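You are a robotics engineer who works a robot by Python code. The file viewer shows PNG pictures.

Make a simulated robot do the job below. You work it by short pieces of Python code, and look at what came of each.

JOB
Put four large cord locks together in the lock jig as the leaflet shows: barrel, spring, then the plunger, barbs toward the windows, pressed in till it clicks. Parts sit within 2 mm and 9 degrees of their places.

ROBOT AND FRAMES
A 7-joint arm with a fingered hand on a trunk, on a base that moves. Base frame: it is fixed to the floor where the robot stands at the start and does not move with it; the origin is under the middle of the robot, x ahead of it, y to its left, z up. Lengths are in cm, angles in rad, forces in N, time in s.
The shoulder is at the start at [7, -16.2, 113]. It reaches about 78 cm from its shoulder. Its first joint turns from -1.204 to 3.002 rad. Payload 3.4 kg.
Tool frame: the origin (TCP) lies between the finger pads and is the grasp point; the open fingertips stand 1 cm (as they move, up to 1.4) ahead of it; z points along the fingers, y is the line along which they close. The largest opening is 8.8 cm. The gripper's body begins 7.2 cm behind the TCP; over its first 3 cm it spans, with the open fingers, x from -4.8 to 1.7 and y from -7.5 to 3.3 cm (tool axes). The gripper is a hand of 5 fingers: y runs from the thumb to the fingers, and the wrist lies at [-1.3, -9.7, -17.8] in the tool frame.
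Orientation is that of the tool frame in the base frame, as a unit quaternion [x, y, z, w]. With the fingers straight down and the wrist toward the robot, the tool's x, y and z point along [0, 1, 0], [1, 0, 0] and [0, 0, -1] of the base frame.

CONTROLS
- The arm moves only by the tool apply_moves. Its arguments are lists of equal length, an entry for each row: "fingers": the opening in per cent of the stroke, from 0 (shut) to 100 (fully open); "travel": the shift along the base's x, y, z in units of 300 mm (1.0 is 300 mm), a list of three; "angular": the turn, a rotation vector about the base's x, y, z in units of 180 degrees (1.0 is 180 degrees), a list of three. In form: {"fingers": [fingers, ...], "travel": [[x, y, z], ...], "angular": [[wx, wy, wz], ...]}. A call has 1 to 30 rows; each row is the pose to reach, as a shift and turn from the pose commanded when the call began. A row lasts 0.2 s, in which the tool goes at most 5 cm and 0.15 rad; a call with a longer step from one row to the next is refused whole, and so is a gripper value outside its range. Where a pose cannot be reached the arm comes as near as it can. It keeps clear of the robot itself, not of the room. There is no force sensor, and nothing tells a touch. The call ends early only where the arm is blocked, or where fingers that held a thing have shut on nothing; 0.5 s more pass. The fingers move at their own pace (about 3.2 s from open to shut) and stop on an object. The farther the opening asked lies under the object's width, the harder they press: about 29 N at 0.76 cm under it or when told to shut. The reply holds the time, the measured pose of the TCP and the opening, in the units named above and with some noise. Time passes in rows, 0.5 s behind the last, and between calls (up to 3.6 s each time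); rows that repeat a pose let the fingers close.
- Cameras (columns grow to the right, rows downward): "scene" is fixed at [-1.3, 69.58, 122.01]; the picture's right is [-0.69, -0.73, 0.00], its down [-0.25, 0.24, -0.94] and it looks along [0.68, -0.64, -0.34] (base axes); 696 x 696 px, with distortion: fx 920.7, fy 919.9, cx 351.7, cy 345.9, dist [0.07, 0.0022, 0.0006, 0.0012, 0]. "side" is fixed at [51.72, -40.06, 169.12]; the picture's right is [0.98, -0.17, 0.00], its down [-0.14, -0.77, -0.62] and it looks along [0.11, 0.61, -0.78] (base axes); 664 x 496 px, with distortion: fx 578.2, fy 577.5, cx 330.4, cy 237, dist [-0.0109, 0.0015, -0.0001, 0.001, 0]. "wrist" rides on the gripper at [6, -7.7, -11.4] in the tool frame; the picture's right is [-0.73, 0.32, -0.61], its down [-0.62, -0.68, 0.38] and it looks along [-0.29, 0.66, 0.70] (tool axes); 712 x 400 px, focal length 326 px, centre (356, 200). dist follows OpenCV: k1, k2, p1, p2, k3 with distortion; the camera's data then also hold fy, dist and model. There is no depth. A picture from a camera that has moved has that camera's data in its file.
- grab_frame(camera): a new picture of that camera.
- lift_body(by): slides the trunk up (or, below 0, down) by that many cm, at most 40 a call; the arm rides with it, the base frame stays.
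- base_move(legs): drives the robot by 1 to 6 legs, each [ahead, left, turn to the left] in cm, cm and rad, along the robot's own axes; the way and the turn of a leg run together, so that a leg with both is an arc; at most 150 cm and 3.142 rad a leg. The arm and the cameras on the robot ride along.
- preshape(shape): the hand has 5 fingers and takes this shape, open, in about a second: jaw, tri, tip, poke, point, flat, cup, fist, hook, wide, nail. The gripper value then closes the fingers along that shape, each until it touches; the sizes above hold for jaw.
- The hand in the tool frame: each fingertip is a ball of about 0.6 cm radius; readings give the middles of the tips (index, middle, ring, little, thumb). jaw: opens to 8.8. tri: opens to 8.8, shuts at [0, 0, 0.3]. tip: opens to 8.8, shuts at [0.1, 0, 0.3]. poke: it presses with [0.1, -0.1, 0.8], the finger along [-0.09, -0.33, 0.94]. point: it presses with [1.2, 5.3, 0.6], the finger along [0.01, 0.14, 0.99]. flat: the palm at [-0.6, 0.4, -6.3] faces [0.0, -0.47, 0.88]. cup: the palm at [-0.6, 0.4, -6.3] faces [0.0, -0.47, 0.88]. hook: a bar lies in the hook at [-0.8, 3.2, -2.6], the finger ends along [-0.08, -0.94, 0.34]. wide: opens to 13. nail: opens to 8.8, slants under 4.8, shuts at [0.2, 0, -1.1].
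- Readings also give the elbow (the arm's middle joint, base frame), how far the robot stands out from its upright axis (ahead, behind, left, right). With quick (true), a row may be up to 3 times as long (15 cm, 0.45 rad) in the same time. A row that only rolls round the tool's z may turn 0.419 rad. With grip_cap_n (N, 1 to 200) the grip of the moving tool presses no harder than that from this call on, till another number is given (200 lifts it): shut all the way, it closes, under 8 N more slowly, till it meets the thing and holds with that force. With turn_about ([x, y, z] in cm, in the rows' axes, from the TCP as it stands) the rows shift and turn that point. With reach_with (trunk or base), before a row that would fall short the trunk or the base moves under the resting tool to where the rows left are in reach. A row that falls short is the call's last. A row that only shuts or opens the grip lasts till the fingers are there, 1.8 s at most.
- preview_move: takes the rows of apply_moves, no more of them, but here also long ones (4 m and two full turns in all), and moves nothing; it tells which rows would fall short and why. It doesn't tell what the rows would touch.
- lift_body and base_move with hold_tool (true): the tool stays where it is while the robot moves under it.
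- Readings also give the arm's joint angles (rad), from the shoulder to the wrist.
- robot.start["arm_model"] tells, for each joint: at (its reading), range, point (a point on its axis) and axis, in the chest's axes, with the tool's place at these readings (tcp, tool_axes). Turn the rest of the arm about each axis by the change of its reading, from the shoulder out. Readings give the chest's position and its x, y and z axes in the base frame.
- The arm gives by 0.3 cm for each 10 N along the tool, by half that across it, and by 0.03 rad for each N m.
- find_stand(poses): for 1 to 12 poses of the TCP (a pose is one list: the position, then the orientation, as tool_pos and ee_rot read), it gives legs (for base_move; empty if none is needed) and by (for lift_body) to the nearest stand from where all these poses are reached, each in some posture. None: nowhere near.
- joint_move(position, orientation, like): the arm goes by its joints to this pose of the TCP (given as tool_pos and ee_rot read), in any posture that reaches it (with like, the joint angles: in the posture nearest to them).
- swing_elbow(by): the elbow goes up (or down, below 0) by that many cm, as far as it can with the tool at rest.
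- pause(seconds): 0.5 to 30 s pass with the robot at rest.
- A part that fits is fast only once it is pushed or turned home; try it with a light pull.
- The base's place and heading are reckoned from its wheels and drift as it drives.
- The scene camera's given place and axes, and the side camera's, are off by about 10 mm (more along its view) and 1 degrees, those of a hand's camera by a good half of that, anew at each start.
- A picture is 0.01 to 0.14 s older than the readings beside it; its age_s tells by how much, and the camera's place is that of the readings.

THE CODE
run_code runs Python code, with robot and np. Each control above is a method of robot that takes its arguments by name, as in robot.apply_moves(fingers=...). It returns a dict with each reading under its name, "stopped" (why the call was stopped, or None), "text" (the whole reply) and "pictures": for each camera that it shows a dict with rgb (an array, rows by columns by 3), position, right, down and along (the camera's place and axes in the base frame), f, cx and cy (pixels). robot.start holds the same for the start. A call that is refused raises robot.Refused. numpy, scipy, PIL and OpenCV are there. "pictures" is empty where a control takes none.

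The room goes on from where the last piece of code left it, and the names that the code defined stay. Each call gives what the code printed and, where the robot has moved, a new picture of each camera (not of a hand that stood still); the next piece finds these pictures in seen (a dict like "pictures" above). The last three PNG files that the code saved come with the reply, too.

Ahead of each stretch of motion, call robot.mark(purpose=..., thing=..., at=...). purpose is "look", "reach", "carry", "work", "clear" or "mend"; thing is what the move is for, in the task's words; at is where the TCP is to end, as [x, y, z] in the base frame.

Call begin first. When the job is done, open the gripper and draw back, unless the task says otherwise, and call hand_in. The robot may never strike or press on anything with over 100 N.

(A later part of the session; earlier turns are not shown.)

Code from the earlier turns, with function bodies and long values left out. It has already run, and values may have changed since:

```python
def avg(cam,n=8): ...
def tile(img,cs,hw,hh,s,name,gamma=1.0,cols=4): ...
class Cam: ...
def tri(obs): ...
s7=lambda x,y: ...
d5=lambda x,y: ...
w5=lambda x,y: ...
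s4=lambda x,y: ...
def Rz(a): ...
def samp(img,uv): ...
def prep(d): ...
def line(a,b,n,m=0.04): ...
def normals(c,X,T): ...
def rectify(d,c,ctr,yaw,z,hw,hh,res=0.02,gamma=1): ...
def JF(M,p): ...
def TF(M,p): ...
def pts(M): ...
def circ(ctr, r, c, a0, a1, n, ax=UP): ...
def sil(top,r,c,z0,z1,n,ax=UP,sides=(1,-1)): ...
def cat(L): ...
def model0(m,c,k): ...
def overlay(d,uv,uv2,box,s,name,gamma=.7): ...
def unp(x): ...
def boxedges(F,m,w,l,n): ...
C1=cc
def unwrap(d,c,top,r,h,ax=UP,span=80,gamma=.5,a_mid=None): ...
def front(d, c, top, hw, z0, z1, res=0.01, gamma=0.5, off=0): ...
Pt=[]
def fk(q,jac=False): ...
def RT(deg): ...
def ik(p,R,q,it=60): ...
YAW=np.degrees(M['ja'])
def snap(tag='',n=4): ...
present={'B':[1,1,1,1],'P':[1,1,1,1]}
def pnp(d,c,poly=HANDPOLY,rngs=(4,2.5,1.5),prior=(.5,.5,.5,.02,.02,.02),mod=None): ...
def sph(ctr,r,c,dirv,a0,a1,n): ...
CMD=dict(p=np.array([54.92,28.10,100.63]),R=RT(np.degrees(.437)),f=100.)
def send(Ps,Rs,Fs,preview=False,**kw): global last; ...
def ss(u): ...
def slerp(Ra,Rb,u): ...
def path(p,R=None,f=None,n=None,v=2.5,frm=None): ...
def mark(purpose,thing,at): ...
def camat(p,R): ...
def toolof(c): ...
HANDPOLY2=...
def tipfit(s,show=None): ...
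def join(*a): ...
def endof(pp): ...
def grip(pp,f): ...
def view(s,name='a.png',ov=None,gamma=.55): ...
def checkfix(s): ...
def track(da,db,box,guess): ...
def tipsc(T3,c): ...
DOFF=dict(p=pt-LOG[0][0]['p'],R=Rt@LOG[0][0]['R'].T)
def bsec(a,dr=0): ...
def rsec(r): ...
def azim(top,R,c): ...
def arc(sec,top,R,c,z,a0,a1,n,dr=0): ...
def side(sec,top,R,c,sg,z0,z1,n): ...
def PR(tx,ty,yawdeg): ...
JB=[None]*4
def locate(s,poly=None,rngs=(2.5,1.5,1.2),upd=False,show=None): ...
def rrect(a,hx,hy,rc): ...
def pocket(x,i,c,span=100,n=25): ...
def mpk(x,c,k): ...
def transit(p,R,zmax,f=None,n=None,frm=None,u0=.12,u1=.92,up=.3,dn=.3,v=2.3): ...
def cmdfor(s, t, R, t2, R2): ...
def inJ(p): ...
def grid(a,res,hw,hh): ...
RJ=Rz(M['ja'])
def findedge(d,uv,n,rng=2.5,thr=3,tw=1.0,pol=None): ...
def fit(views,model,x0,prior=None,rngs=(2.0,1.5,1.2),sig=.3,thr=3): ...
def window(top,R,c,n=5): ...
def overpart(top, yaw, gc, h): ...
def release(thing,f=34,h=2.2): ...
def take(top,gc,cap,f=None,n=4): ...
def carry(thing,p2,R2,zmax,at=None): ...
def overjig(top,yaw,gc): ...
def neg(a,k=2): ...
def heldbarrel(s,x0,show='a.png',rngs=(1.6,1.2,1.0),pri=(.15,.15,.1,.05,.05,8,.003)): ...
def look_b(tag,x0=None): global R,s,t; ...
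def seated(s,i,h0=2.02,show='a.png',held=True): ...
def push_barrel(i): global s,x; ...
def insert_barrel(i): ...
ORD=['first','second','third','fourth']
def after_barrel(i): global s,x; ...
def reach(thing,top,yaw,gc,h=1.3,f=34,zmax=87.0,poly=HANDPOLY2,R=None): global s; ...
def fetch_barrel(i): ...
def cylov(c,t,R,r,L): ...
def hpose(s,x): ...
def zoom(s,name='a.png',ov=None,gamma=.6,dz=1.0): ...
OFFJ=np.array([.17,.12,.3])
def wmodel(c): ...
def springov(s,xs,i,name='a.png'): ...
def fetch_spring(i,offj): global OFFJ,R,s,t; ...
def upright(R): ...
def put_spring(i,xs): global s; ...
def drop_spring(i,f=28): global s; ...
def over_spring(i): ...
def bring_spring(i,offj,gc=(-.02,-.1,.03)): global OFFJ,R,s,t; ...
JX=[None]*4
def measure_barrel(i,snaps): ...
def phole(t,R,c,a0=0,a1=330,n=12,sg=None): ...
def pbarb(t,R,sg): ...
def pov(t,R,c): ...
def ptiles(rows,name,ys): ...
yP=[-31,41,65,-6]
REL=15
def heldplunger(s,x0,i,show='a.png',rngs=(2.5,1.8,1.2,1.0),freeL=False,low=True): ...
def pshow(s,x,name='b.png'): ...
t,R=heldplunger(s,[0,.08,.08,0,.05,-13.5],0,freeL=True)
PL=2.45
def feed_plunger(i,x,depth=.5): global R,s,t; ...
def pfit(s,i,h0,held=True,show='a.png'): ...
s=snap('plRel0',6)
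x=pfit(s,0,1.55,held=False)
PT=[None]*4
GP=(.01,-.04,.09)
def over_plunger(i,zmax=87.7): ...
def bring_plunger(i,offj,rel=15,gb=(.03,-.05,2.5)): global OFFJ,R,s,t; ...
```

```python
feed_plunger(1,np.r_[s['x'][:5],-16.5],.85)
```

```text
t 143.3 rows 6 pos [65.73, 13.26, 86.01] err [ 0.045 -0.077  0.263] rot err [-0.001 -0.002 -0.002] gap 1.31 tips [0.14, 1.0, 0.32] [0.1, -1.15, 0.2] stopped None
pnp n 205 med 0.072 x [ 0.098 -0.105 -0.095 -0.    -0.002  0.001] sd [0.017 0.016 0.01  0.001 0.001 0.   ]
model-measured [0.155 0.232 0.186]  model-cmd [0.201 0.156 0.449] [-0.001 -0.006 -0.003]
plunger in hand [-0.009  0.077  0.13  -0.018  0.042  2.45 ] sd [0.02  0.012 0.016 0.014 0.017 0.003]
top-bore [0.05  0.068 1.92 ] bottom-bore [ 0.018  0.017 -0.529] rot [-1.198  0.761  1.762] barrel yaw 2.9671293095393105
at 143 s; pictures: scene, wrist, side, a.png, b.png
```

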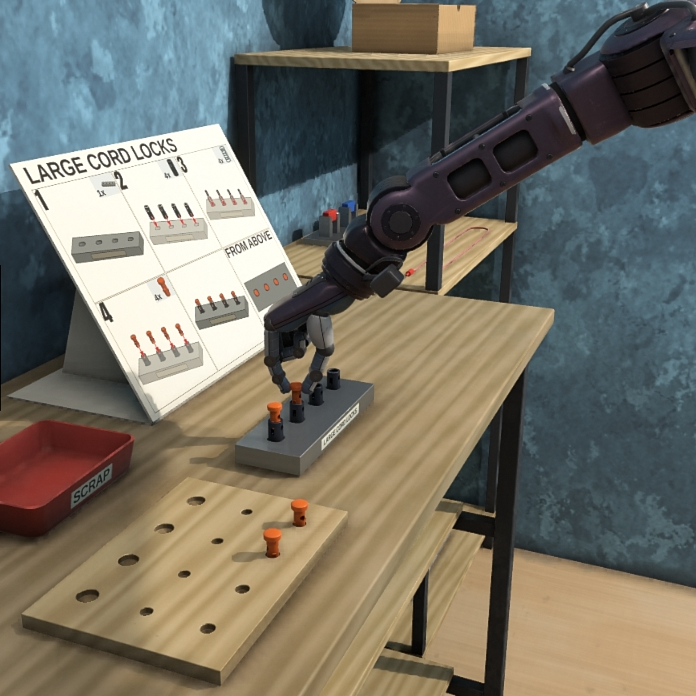

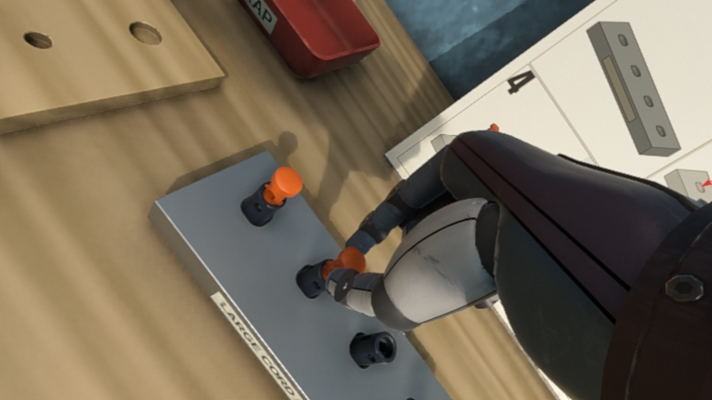

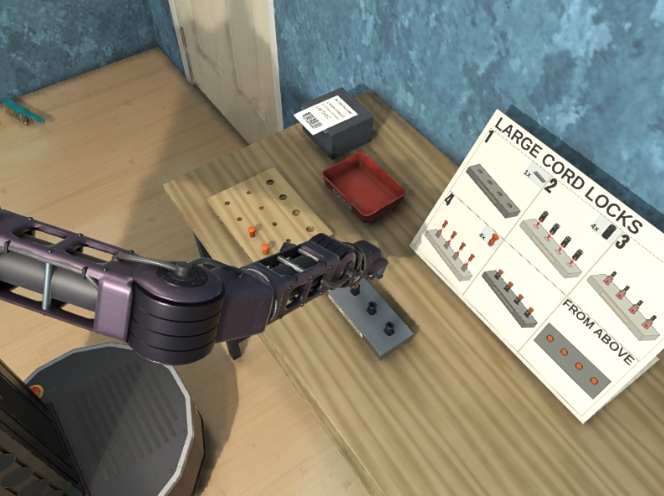

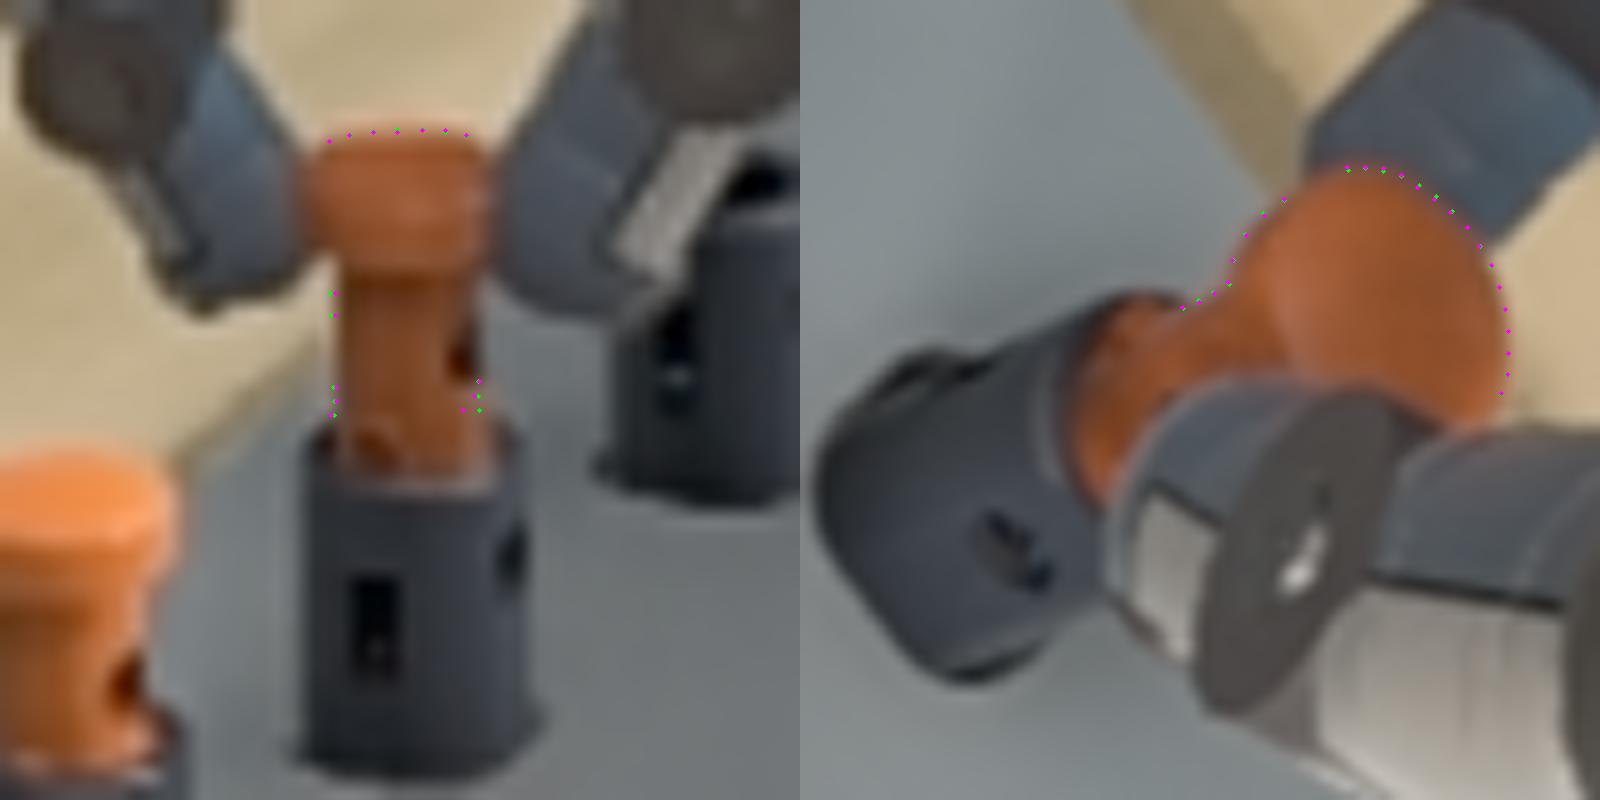

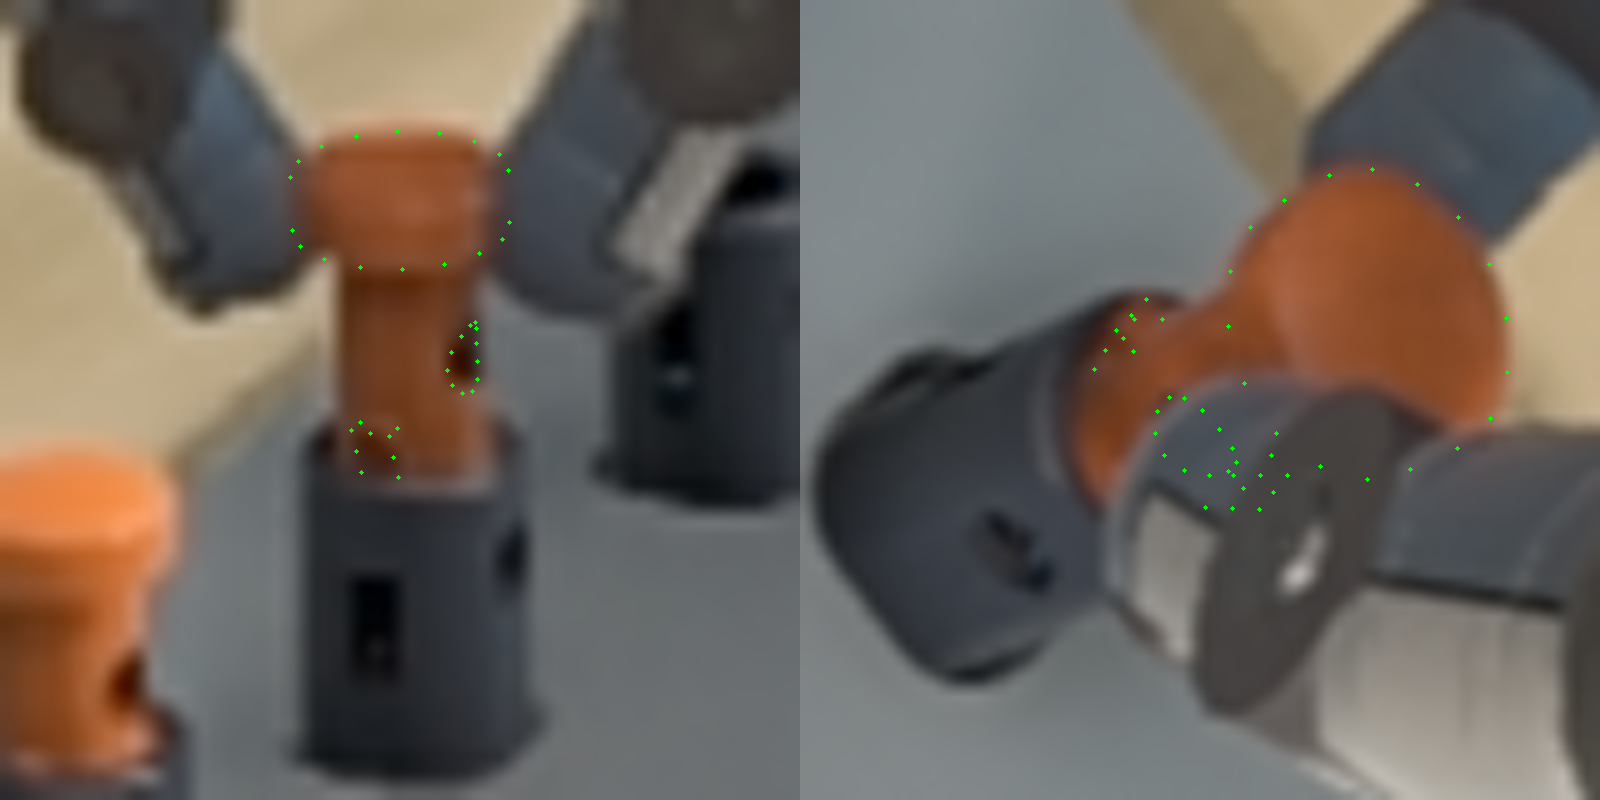

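```python
pp=path(CMD['p']+RJ@[-.04,-.05,-.33],n=2); mark('work','second plunger',pp[0][-1]); send(*pp)
x0=s['x']; s=snap('plPush1',6); locate(s,upd=True); t,R=heldplunger(s,x0,1,low=False,rngs=(2.2,1.6,1.2,1.)); pshow(s,s['x'])
```

```text
t 144.2 rows 2 pos [65.64, 13.34, 85.68] err [-0.029  0.066  0.263] rot err [-0.001 -0.002 -0.004] gap 1.32 tips [0.14, 1.0, 0.32] [0.1, -1.15, 0.2] stopped None
pnp n 204 med 0.078 x [-0.019 -0.026 -0.034  0.001  0.    -0.   ] sd [0.016 0.017 0.011 0.001 0.001 0.   ]
model-measured [0.19  0.096 0.203]  model-cmd [0.161 0.162 0.466] [-0.001 -0.006 -0.003]
plunger in hand [0.001 0.066 0.117 0.024 0.03  2.45 ] sd [0.019 0.013 0.015 0.015 0.017 0.003]
top-bore [-0.009  0.033  1.595] bottom-bore [-0.047  0.087 -0.854] rot [1.282 0.855 1.753] barrel yaw 2.9671293095393105
at 144 s; pictures: scene, wrist, side, a.png, b.png
```

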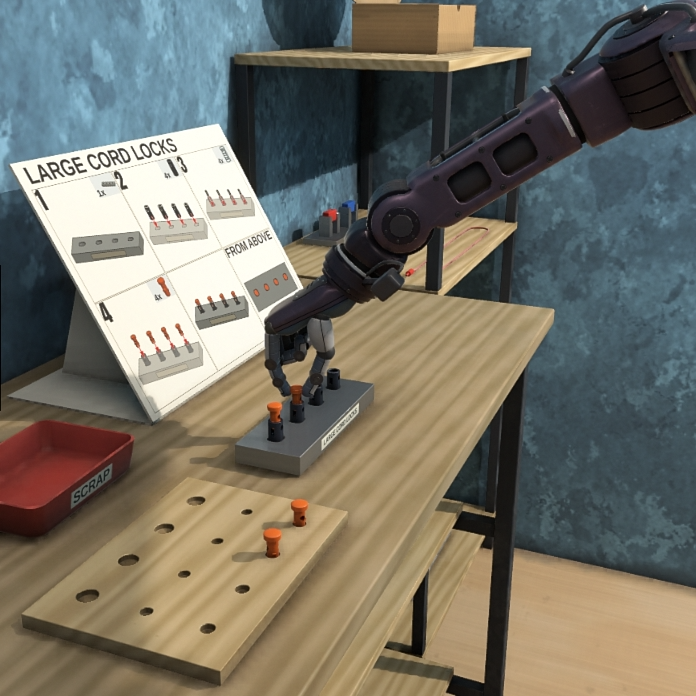

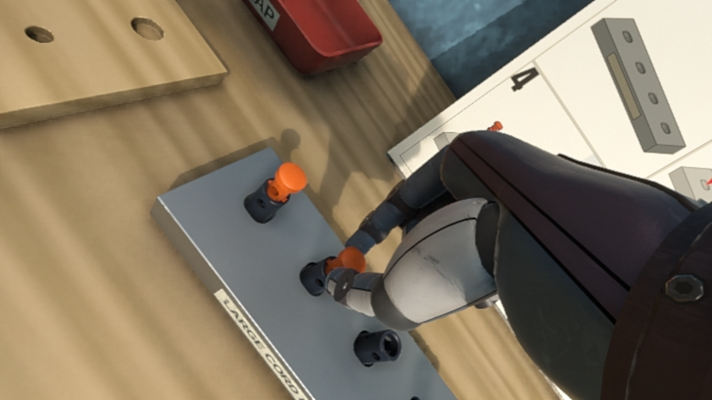

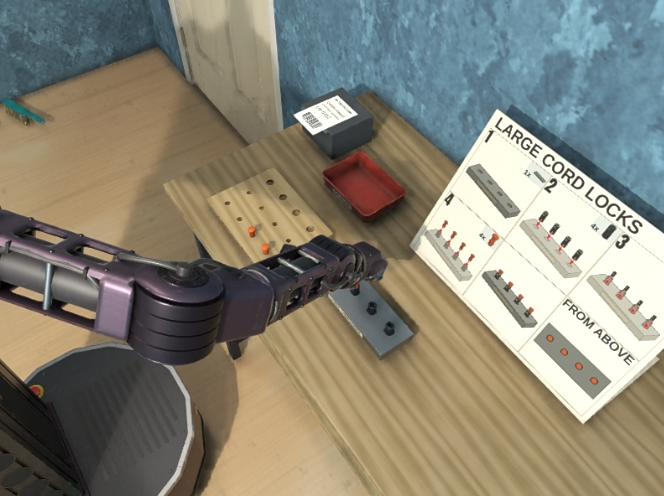

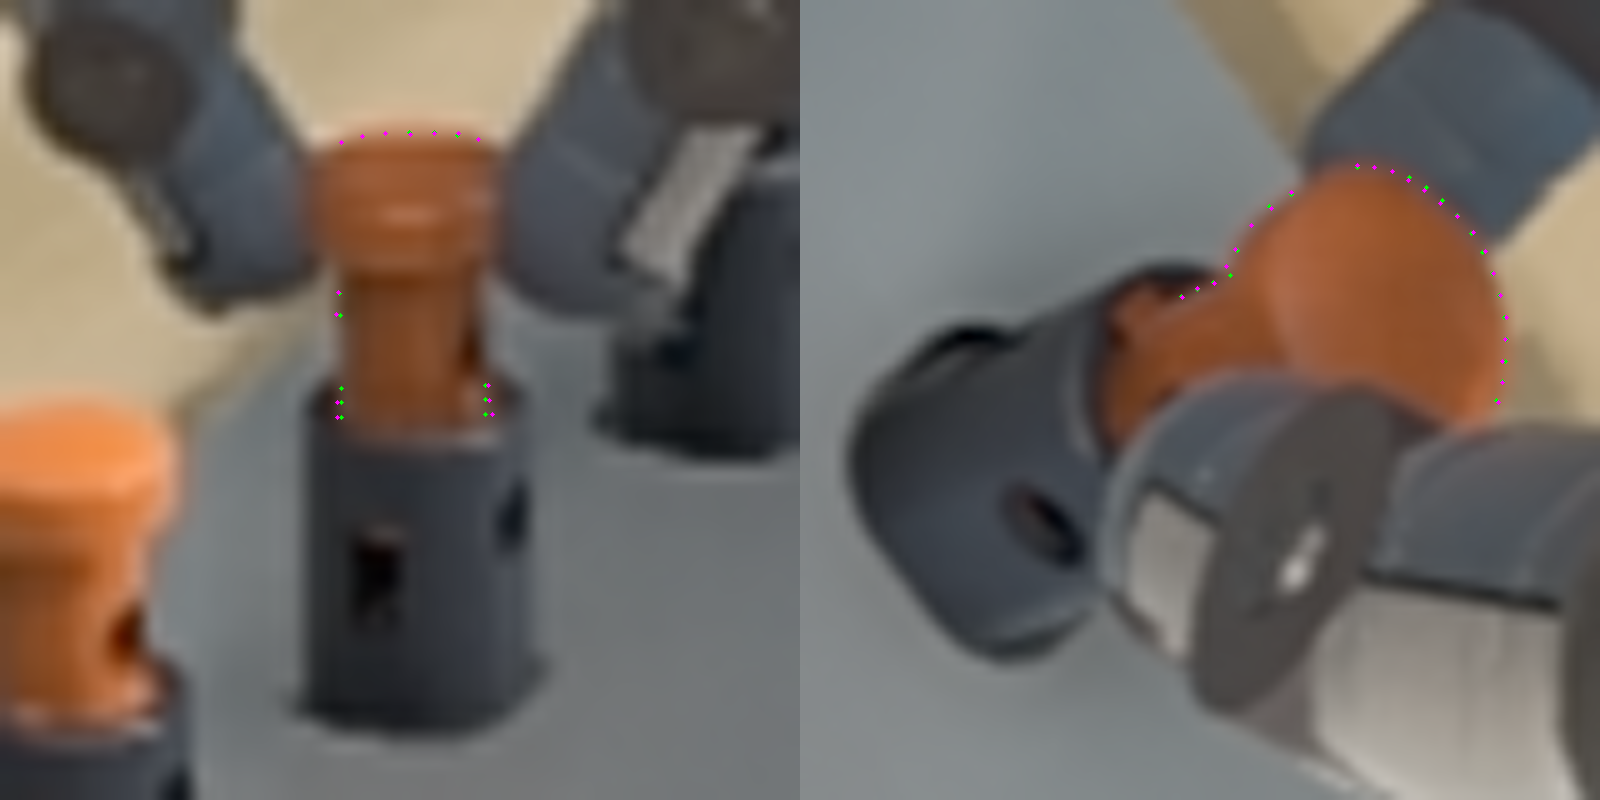

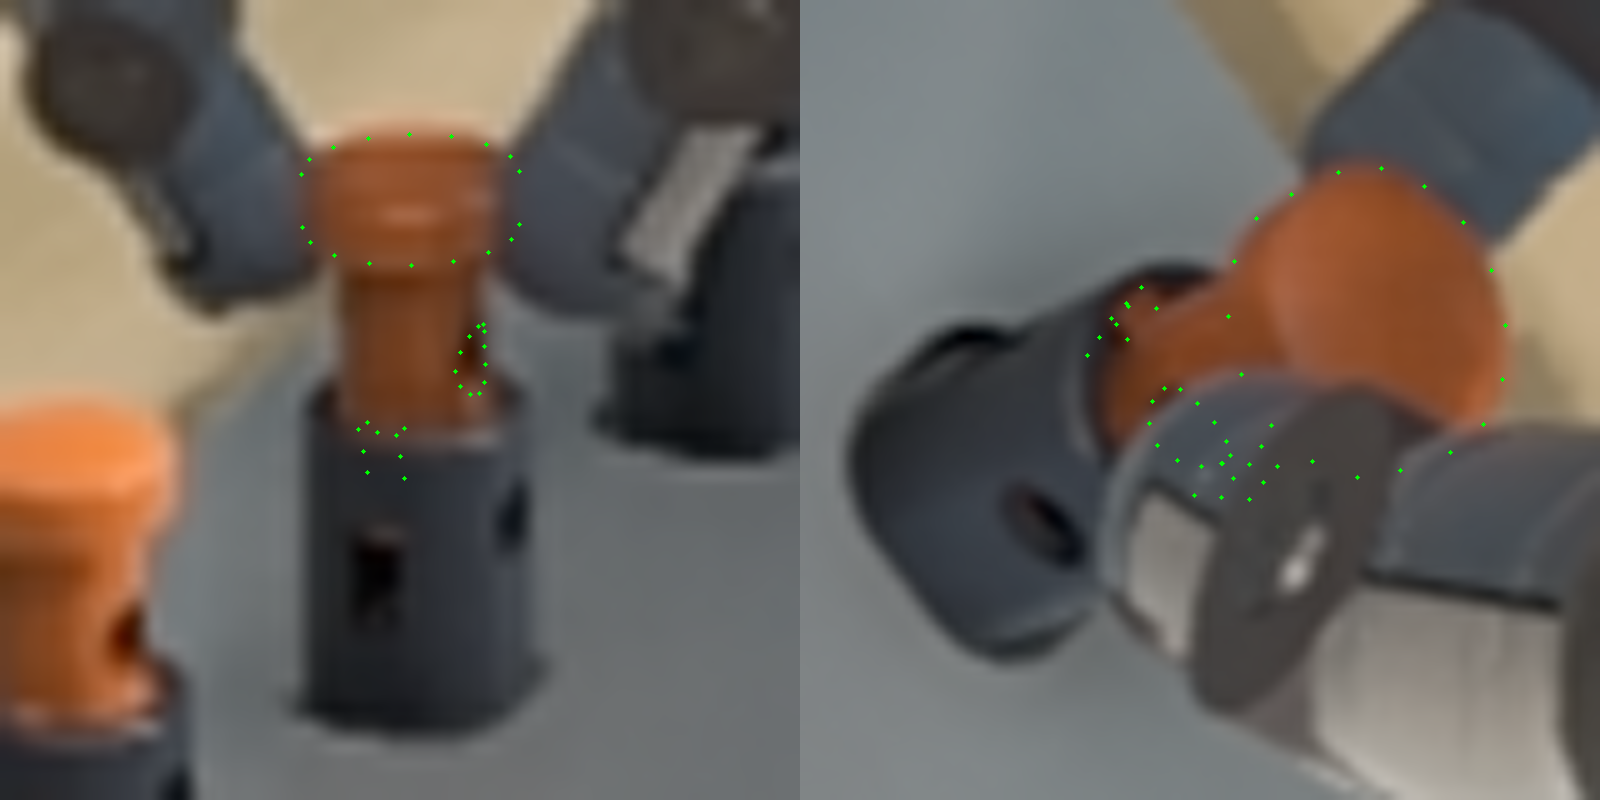

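```python
def leave_plunger(i,h=2.0):
    global s,x
    release(ORD[i]+' plunger',36,h)
    s=snap('plRel%d'%i,6); locate(s,HANDPOLY2,upd=True,rngs=(4,2.5,1.5,1.2)); x=pfit(s,i,1.6,held=False); PT[i]=JB[i]+RJ@x
    zoom(s,'a.png',[(pov(PT[i],RJ@PR(-x[1]/2,x[0]/2,JX[i][5]),c),None) for c in (C1['S'],s['c'])],dz=2.8,gamma=.65)
    assert 1.3<x[2]<2.05 and np.linalg.norm(x[:2])<.25
OFFT=np.array([.3,.15,.33])
leave_plunger(1); over_plunger(2)
```

```text
t 146.4 rows 4 pos [65.5, 13.39, 87.46] err [-0.169  0.116  0.043] rot err [-0.002  0.     0.   ] gap 3.1 tips [-0.02, 2.22, 0.33] [-0.01, -2.35, 0.29] stopped None
pnp n 229 med 0.081 x [-0.103  0.064  0.057  0.001  0.002  0.001] sd [0.019 0.019 0.011 0.001 0.001 0.   ]
model-measured [0.269 0.023 0.275]  model-cmd [0.1   0.139 0.318] [-0.003 -0.004 -0.003]
plunger top over bore [0.07  0.009 1.587] [0.011 0.009 0.012]
t 149.2 rows 12 pos [48.76, 29.85, 84.58] err [-0.16  -0.07   0.071] rot err [0.002 0.002 0.   ] gap 3.1 tips [-0.02, 2.22, 0.33] [-0.01, -2.35, 0.29] stopped None
[1.496, 0.785, -2.124, 1.772, 1.192, -0.354, 0.251]
pnp n 197 med 0.09 x [-0.086  0.095 -0.019 -0.002  0.    -0.004] sd [0.015 0.023 0.012 0.001 0.001 0.   ]
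model-measured [0.411 0.135 0.179]  model-cmd [0.251 0.065 0.25 ] [ 0.002  0.003 -0.001]
top in tool [-0.028  0.05   1.42 ]
at 149 s; pictures: scene, wrist, side, a.png, b.png, c.png
```

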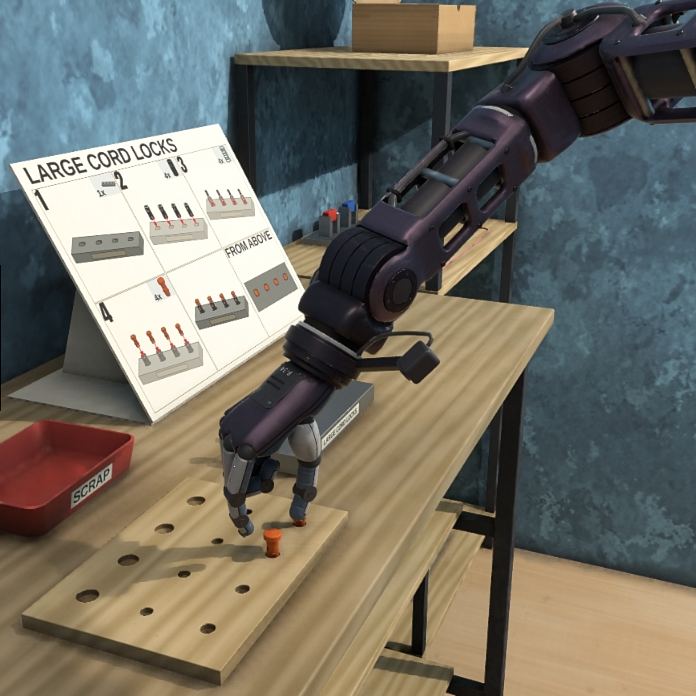

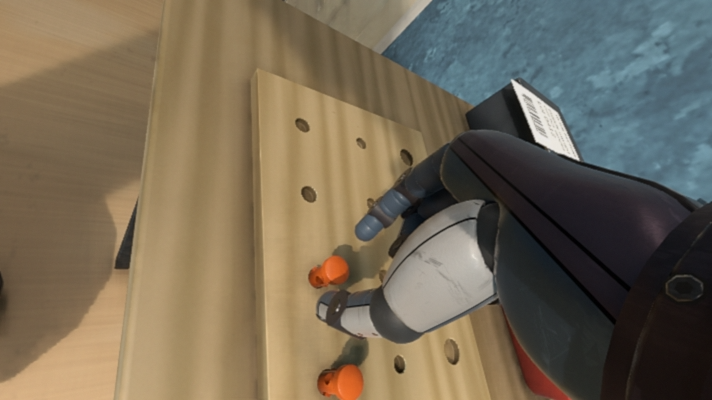

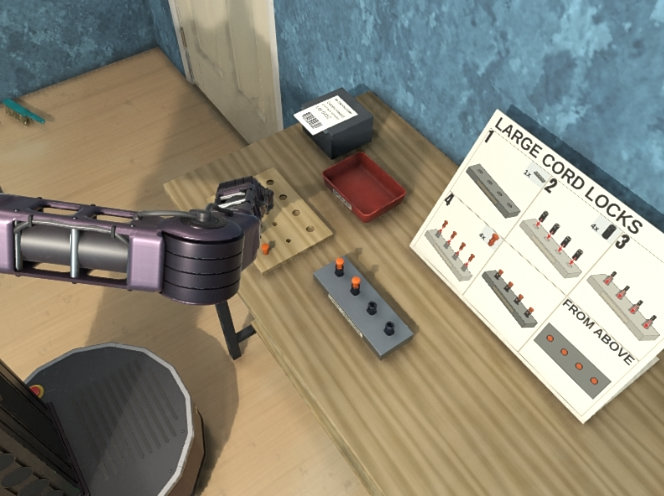

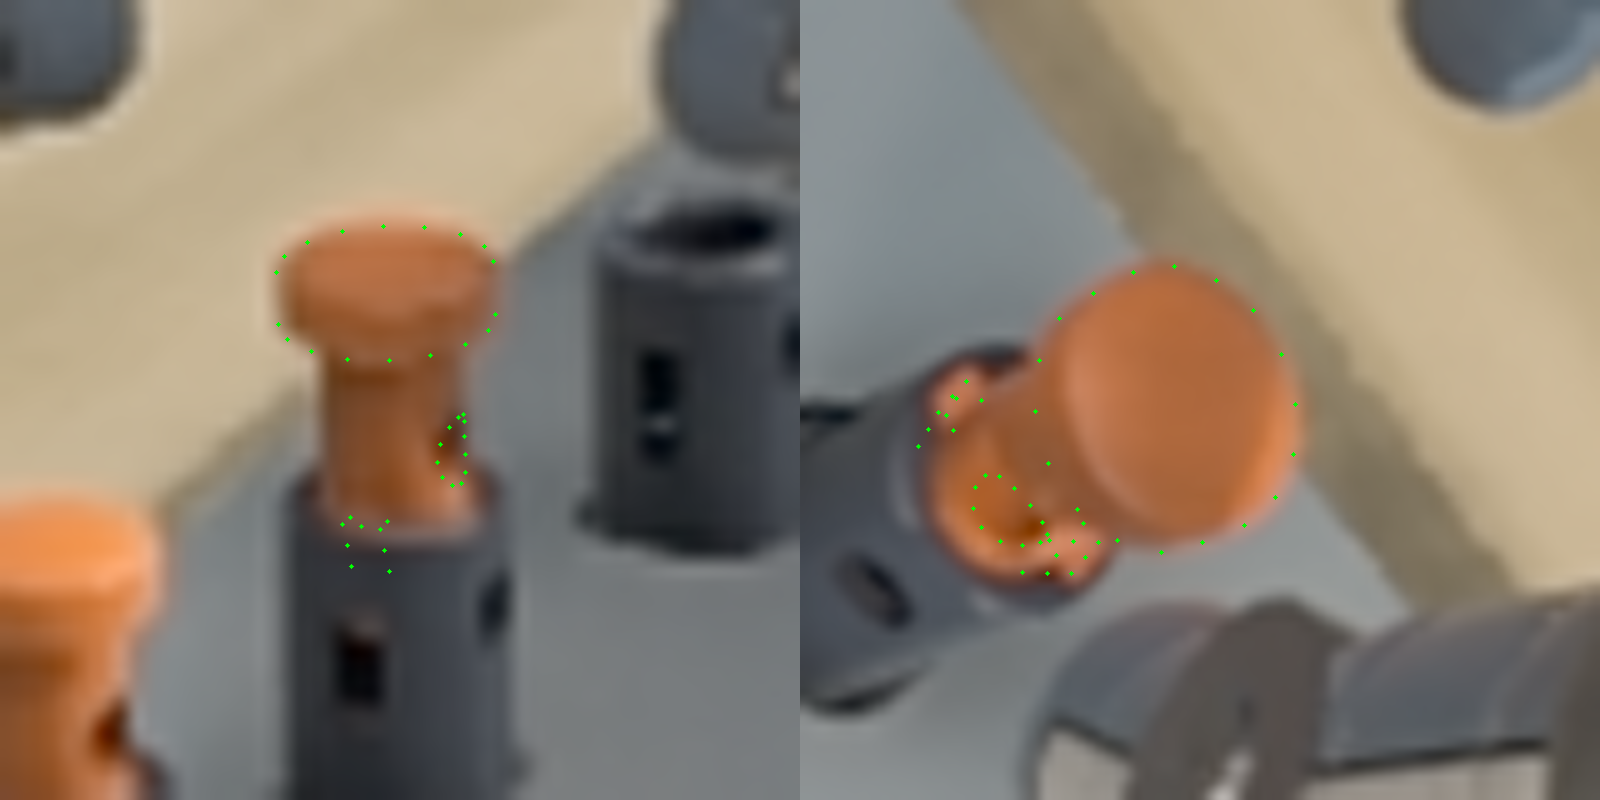

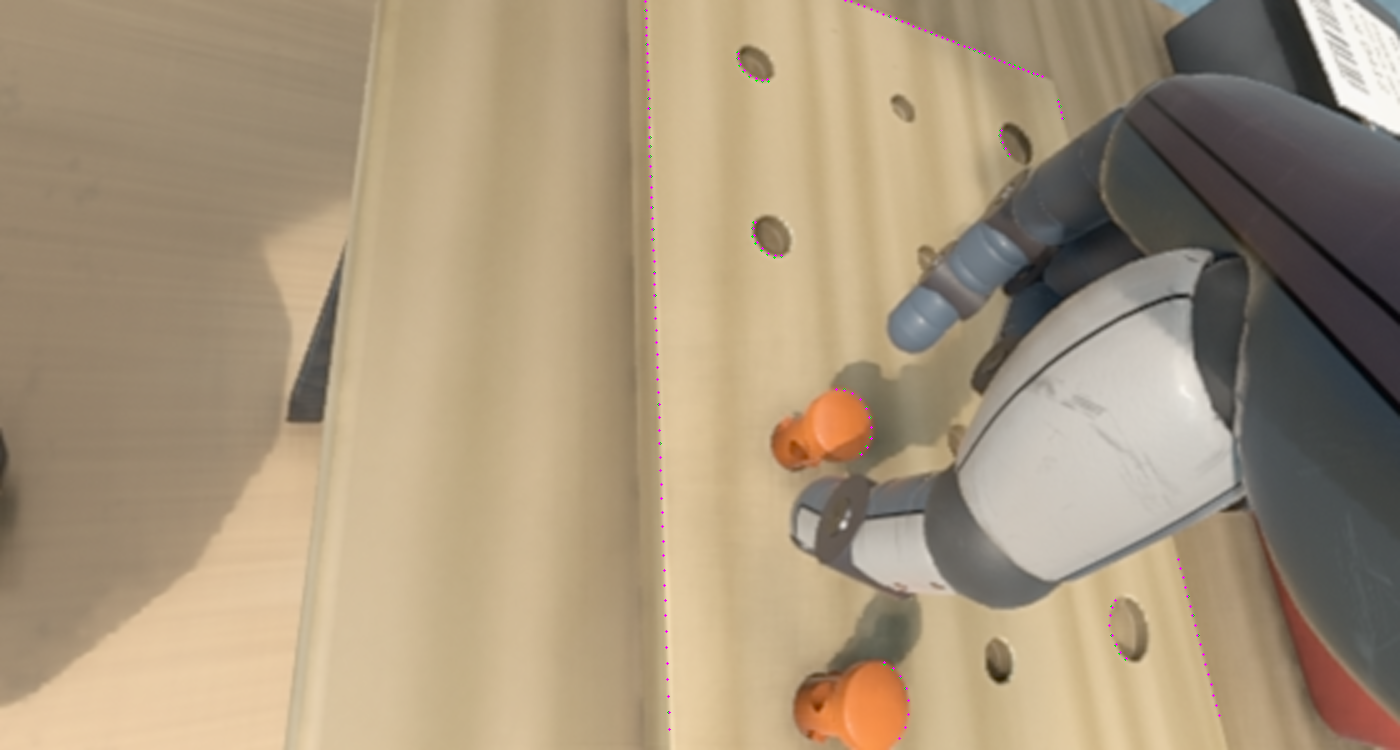

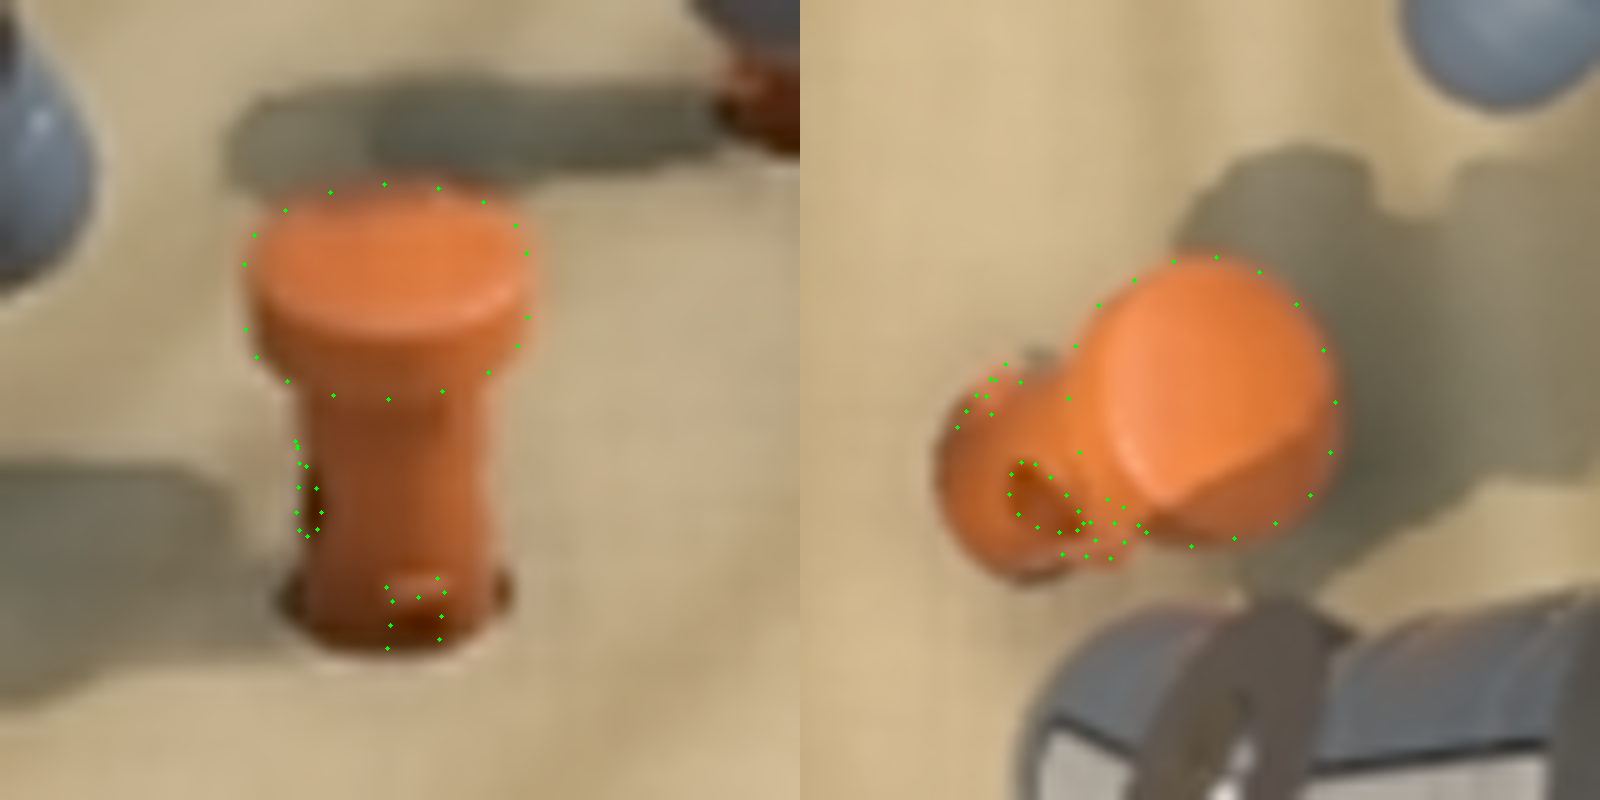

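```python
GP=(.01,-.05,.10)
bring_plunger(2,[.13,.11,.29],14,(.03,-.07,2.47))
```

```text
t 152.1 rows 5 pos [48.84, 29.96, 83.24] err [-0.131 -0.055  0.051] rot err [0.002 0.002 0.   ] gap 0.97 tips [0.02, 1.02, 0.3] [0.04, -1.02, 0.18] stopped None
t 156.2 rows 18 pos [67.68, 9.05, 87.18] err [-0.051  0.034  0.092] rot err [-0.003  0.003  0.002] gap 0.91 tips [0.03, 1.04, 0.28] [0.03, -1.09, 0.26] stopped None
pnp n 226 med 0.138 x [-0.008 -0.036 -0.009  0.001 -0.002  0.002] sd [0.021 0.019 0.007 0.001 0.001 0.   ]
model-measured [0.19  0.081 0.227]  model-cmd [0.139 0.115 0.319] [-0.002 -0.002 -0.   ]
plunger in hand [ 0.074  0.102 -0.004 -0.007  0.075  2.449] sd [0.017 0.011 0.016 0.006 0.008 0.003]
top-bore [0.129 0.109 2.994] bottom-bore [-0.043  0.035  0.552] rot [-1.659  4.045  2.062] barrel yaw 3.4714288004326
at 156 s; pictures: scene, wrist, side, a.png, b.png, c.png
```

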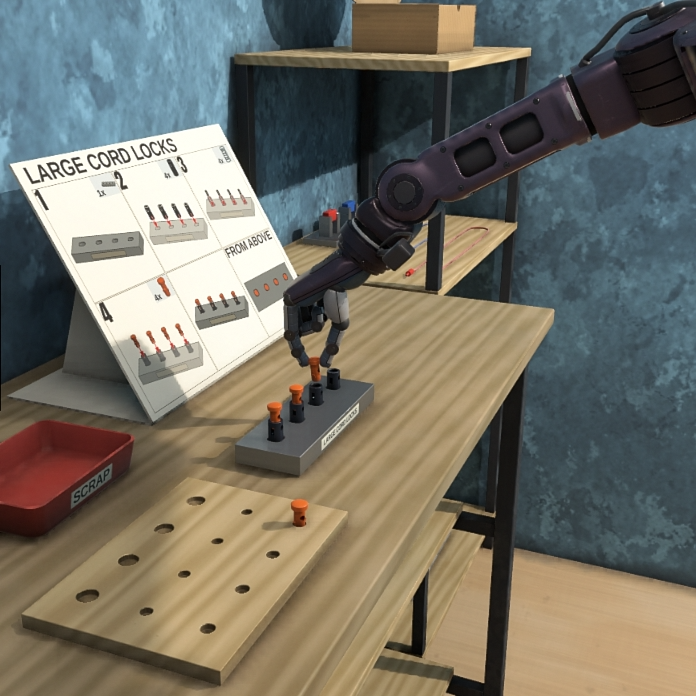

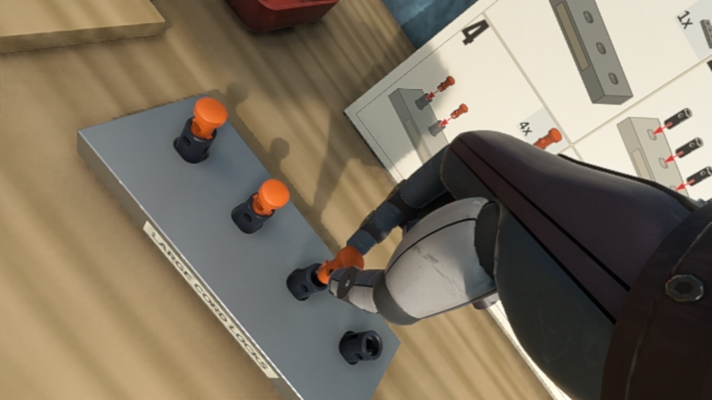

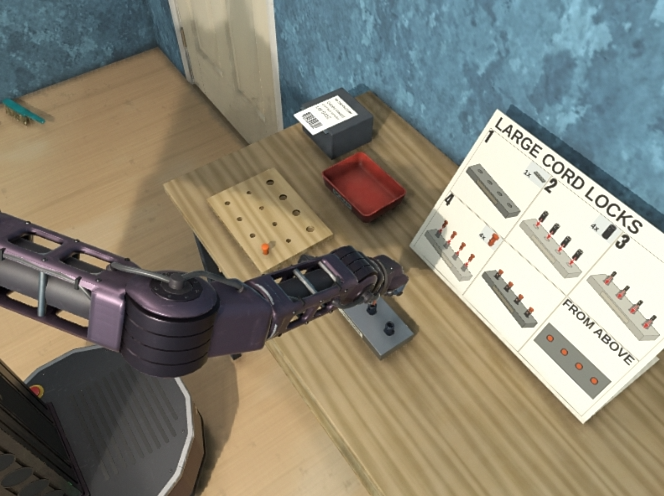

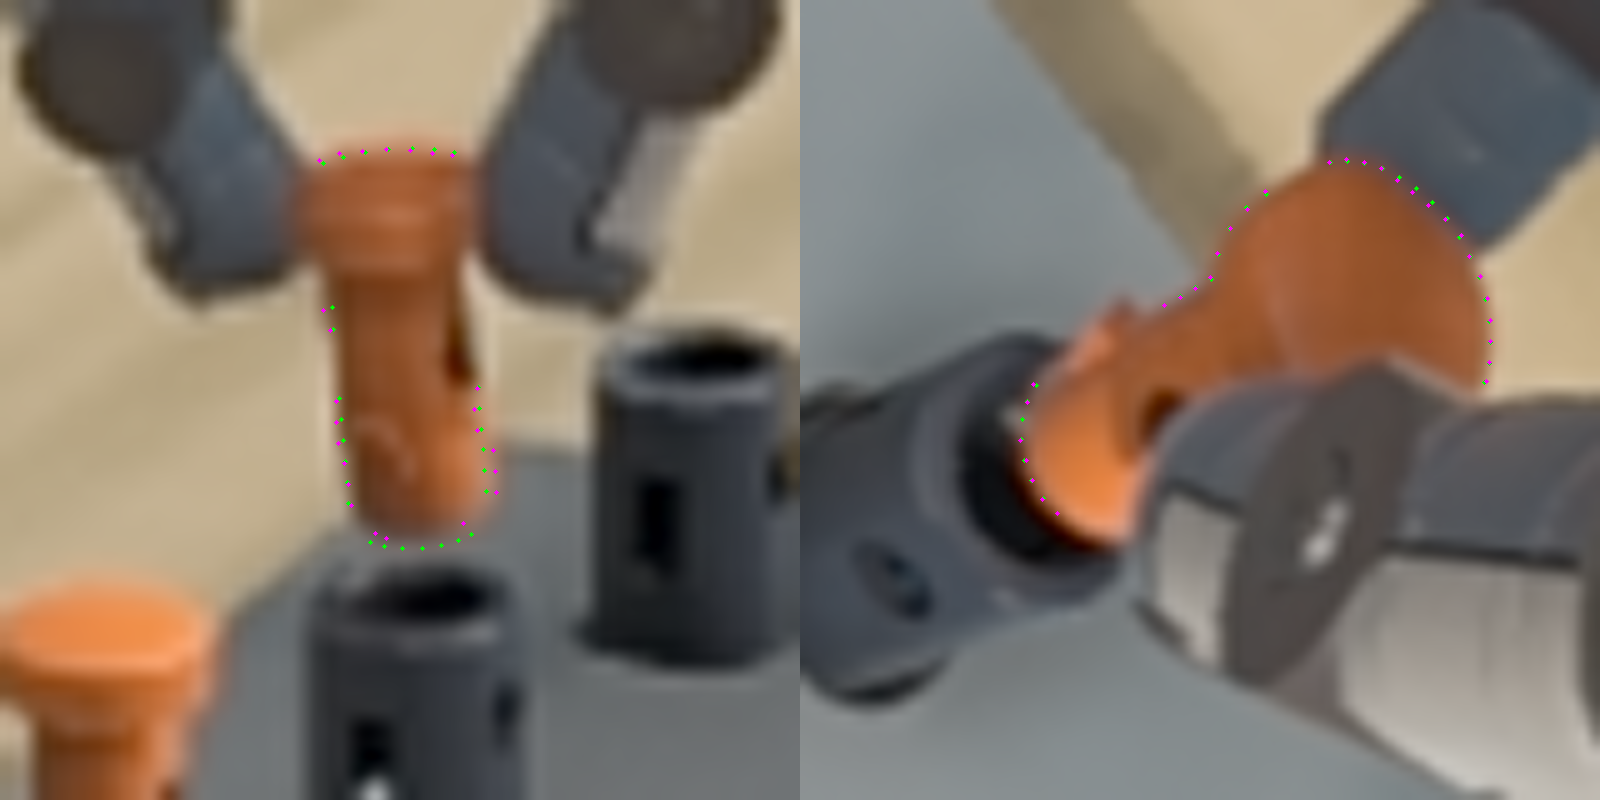

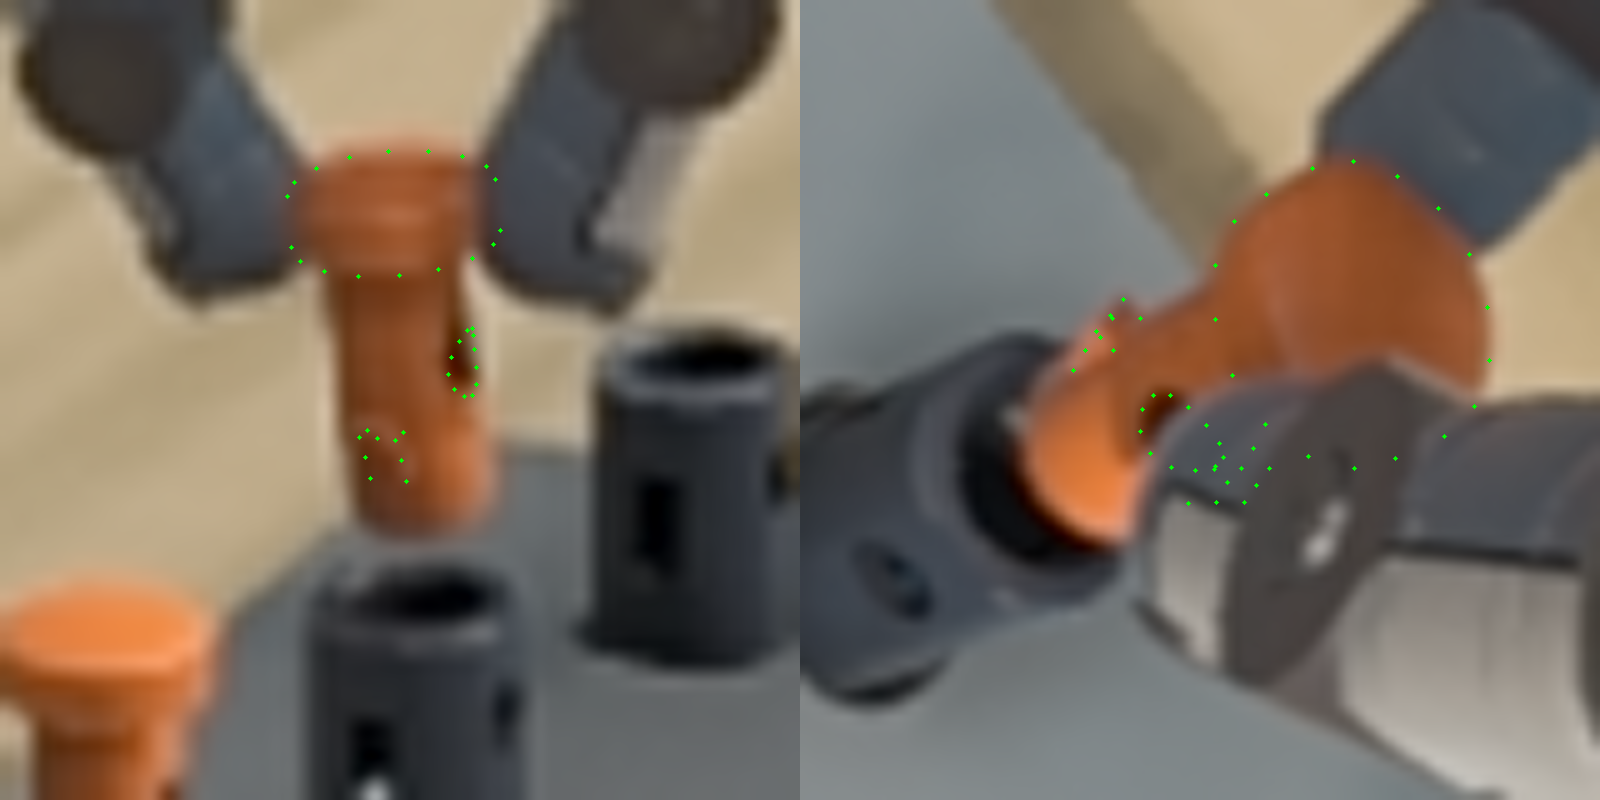

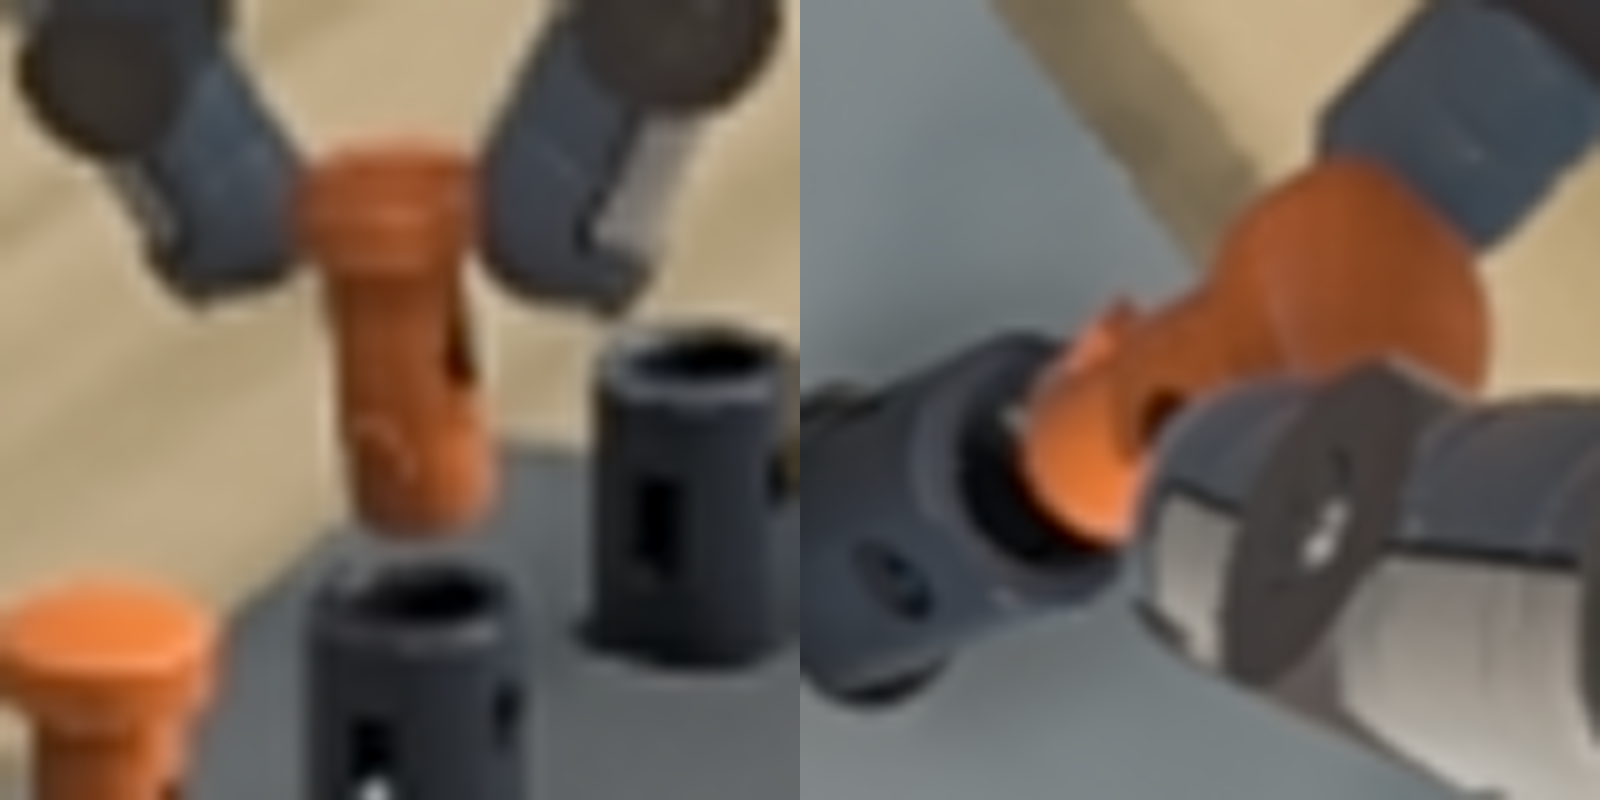

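```python
def feed_plunger(i,x,depth=1.17):
    global s,t,R
    t,R=hpose(s,x); p2,R2=cmdfor(s,t,R,JB[i]+RJ@[-.02,-.01,PL+.15],RJ@PR(0,0,JX[i][5]*.6))
    pp=path(p2,R2,n=3); pp=join(pp,path(pp[0][-1]-[0,0,depth+.15],n=5,frm=endof(pp))); mark('carry',ORD[i]+' plunger',pp[0][-1]); send(*pp)
    s=snap('plIn%d'%i,6); locate(s,upd=True,rngs=(4,2.5,1.5,1.2)); t,R=heldplunger(s,x+[0,0,.1,0,0,0],i,low=False,rngs=(2.2,1.6,1.2,1.)); pshow(s,s['x'])
feed_plunger(2,np.r_[s['x'][:5],-14.5])
```

```text
t 158.2 rows 8 pos [67.48, 8.89, 85.69] err [-0.166  0.045  0.322] rot err [0.001 0.    0.001] gap 0.97 tips [0.16, 1.02, 0.32] [-0.11, -1.15, 0.19] stopped None
pnp n 219 med 0.078 x [ 0.091  0.006 -0.204 -0.005 -0.002 -0.003] sd [0.017 0.014 0.005 0.001 0.001 0.   ]
model-measured [0.247 0.043 0.216]  model-cmd [0.081 0.088 0.538] [ 0.003 -0.004  0.   ]
plunger in hand [ 0.098 -0.002  0.052  0.063  0.065  2.45 ] sd [0.022 0.014 0.018 0.016 0.018 0.003]
top-bore [-0.035 -0.105  1.557] bottom-bore [-0.05   0.076 -0.886] rot [4.228 0.253 2.288] barrel yaw 3.4714288004326
at 158 s; pictures: scene, wrist, side, a.png, b.png
```

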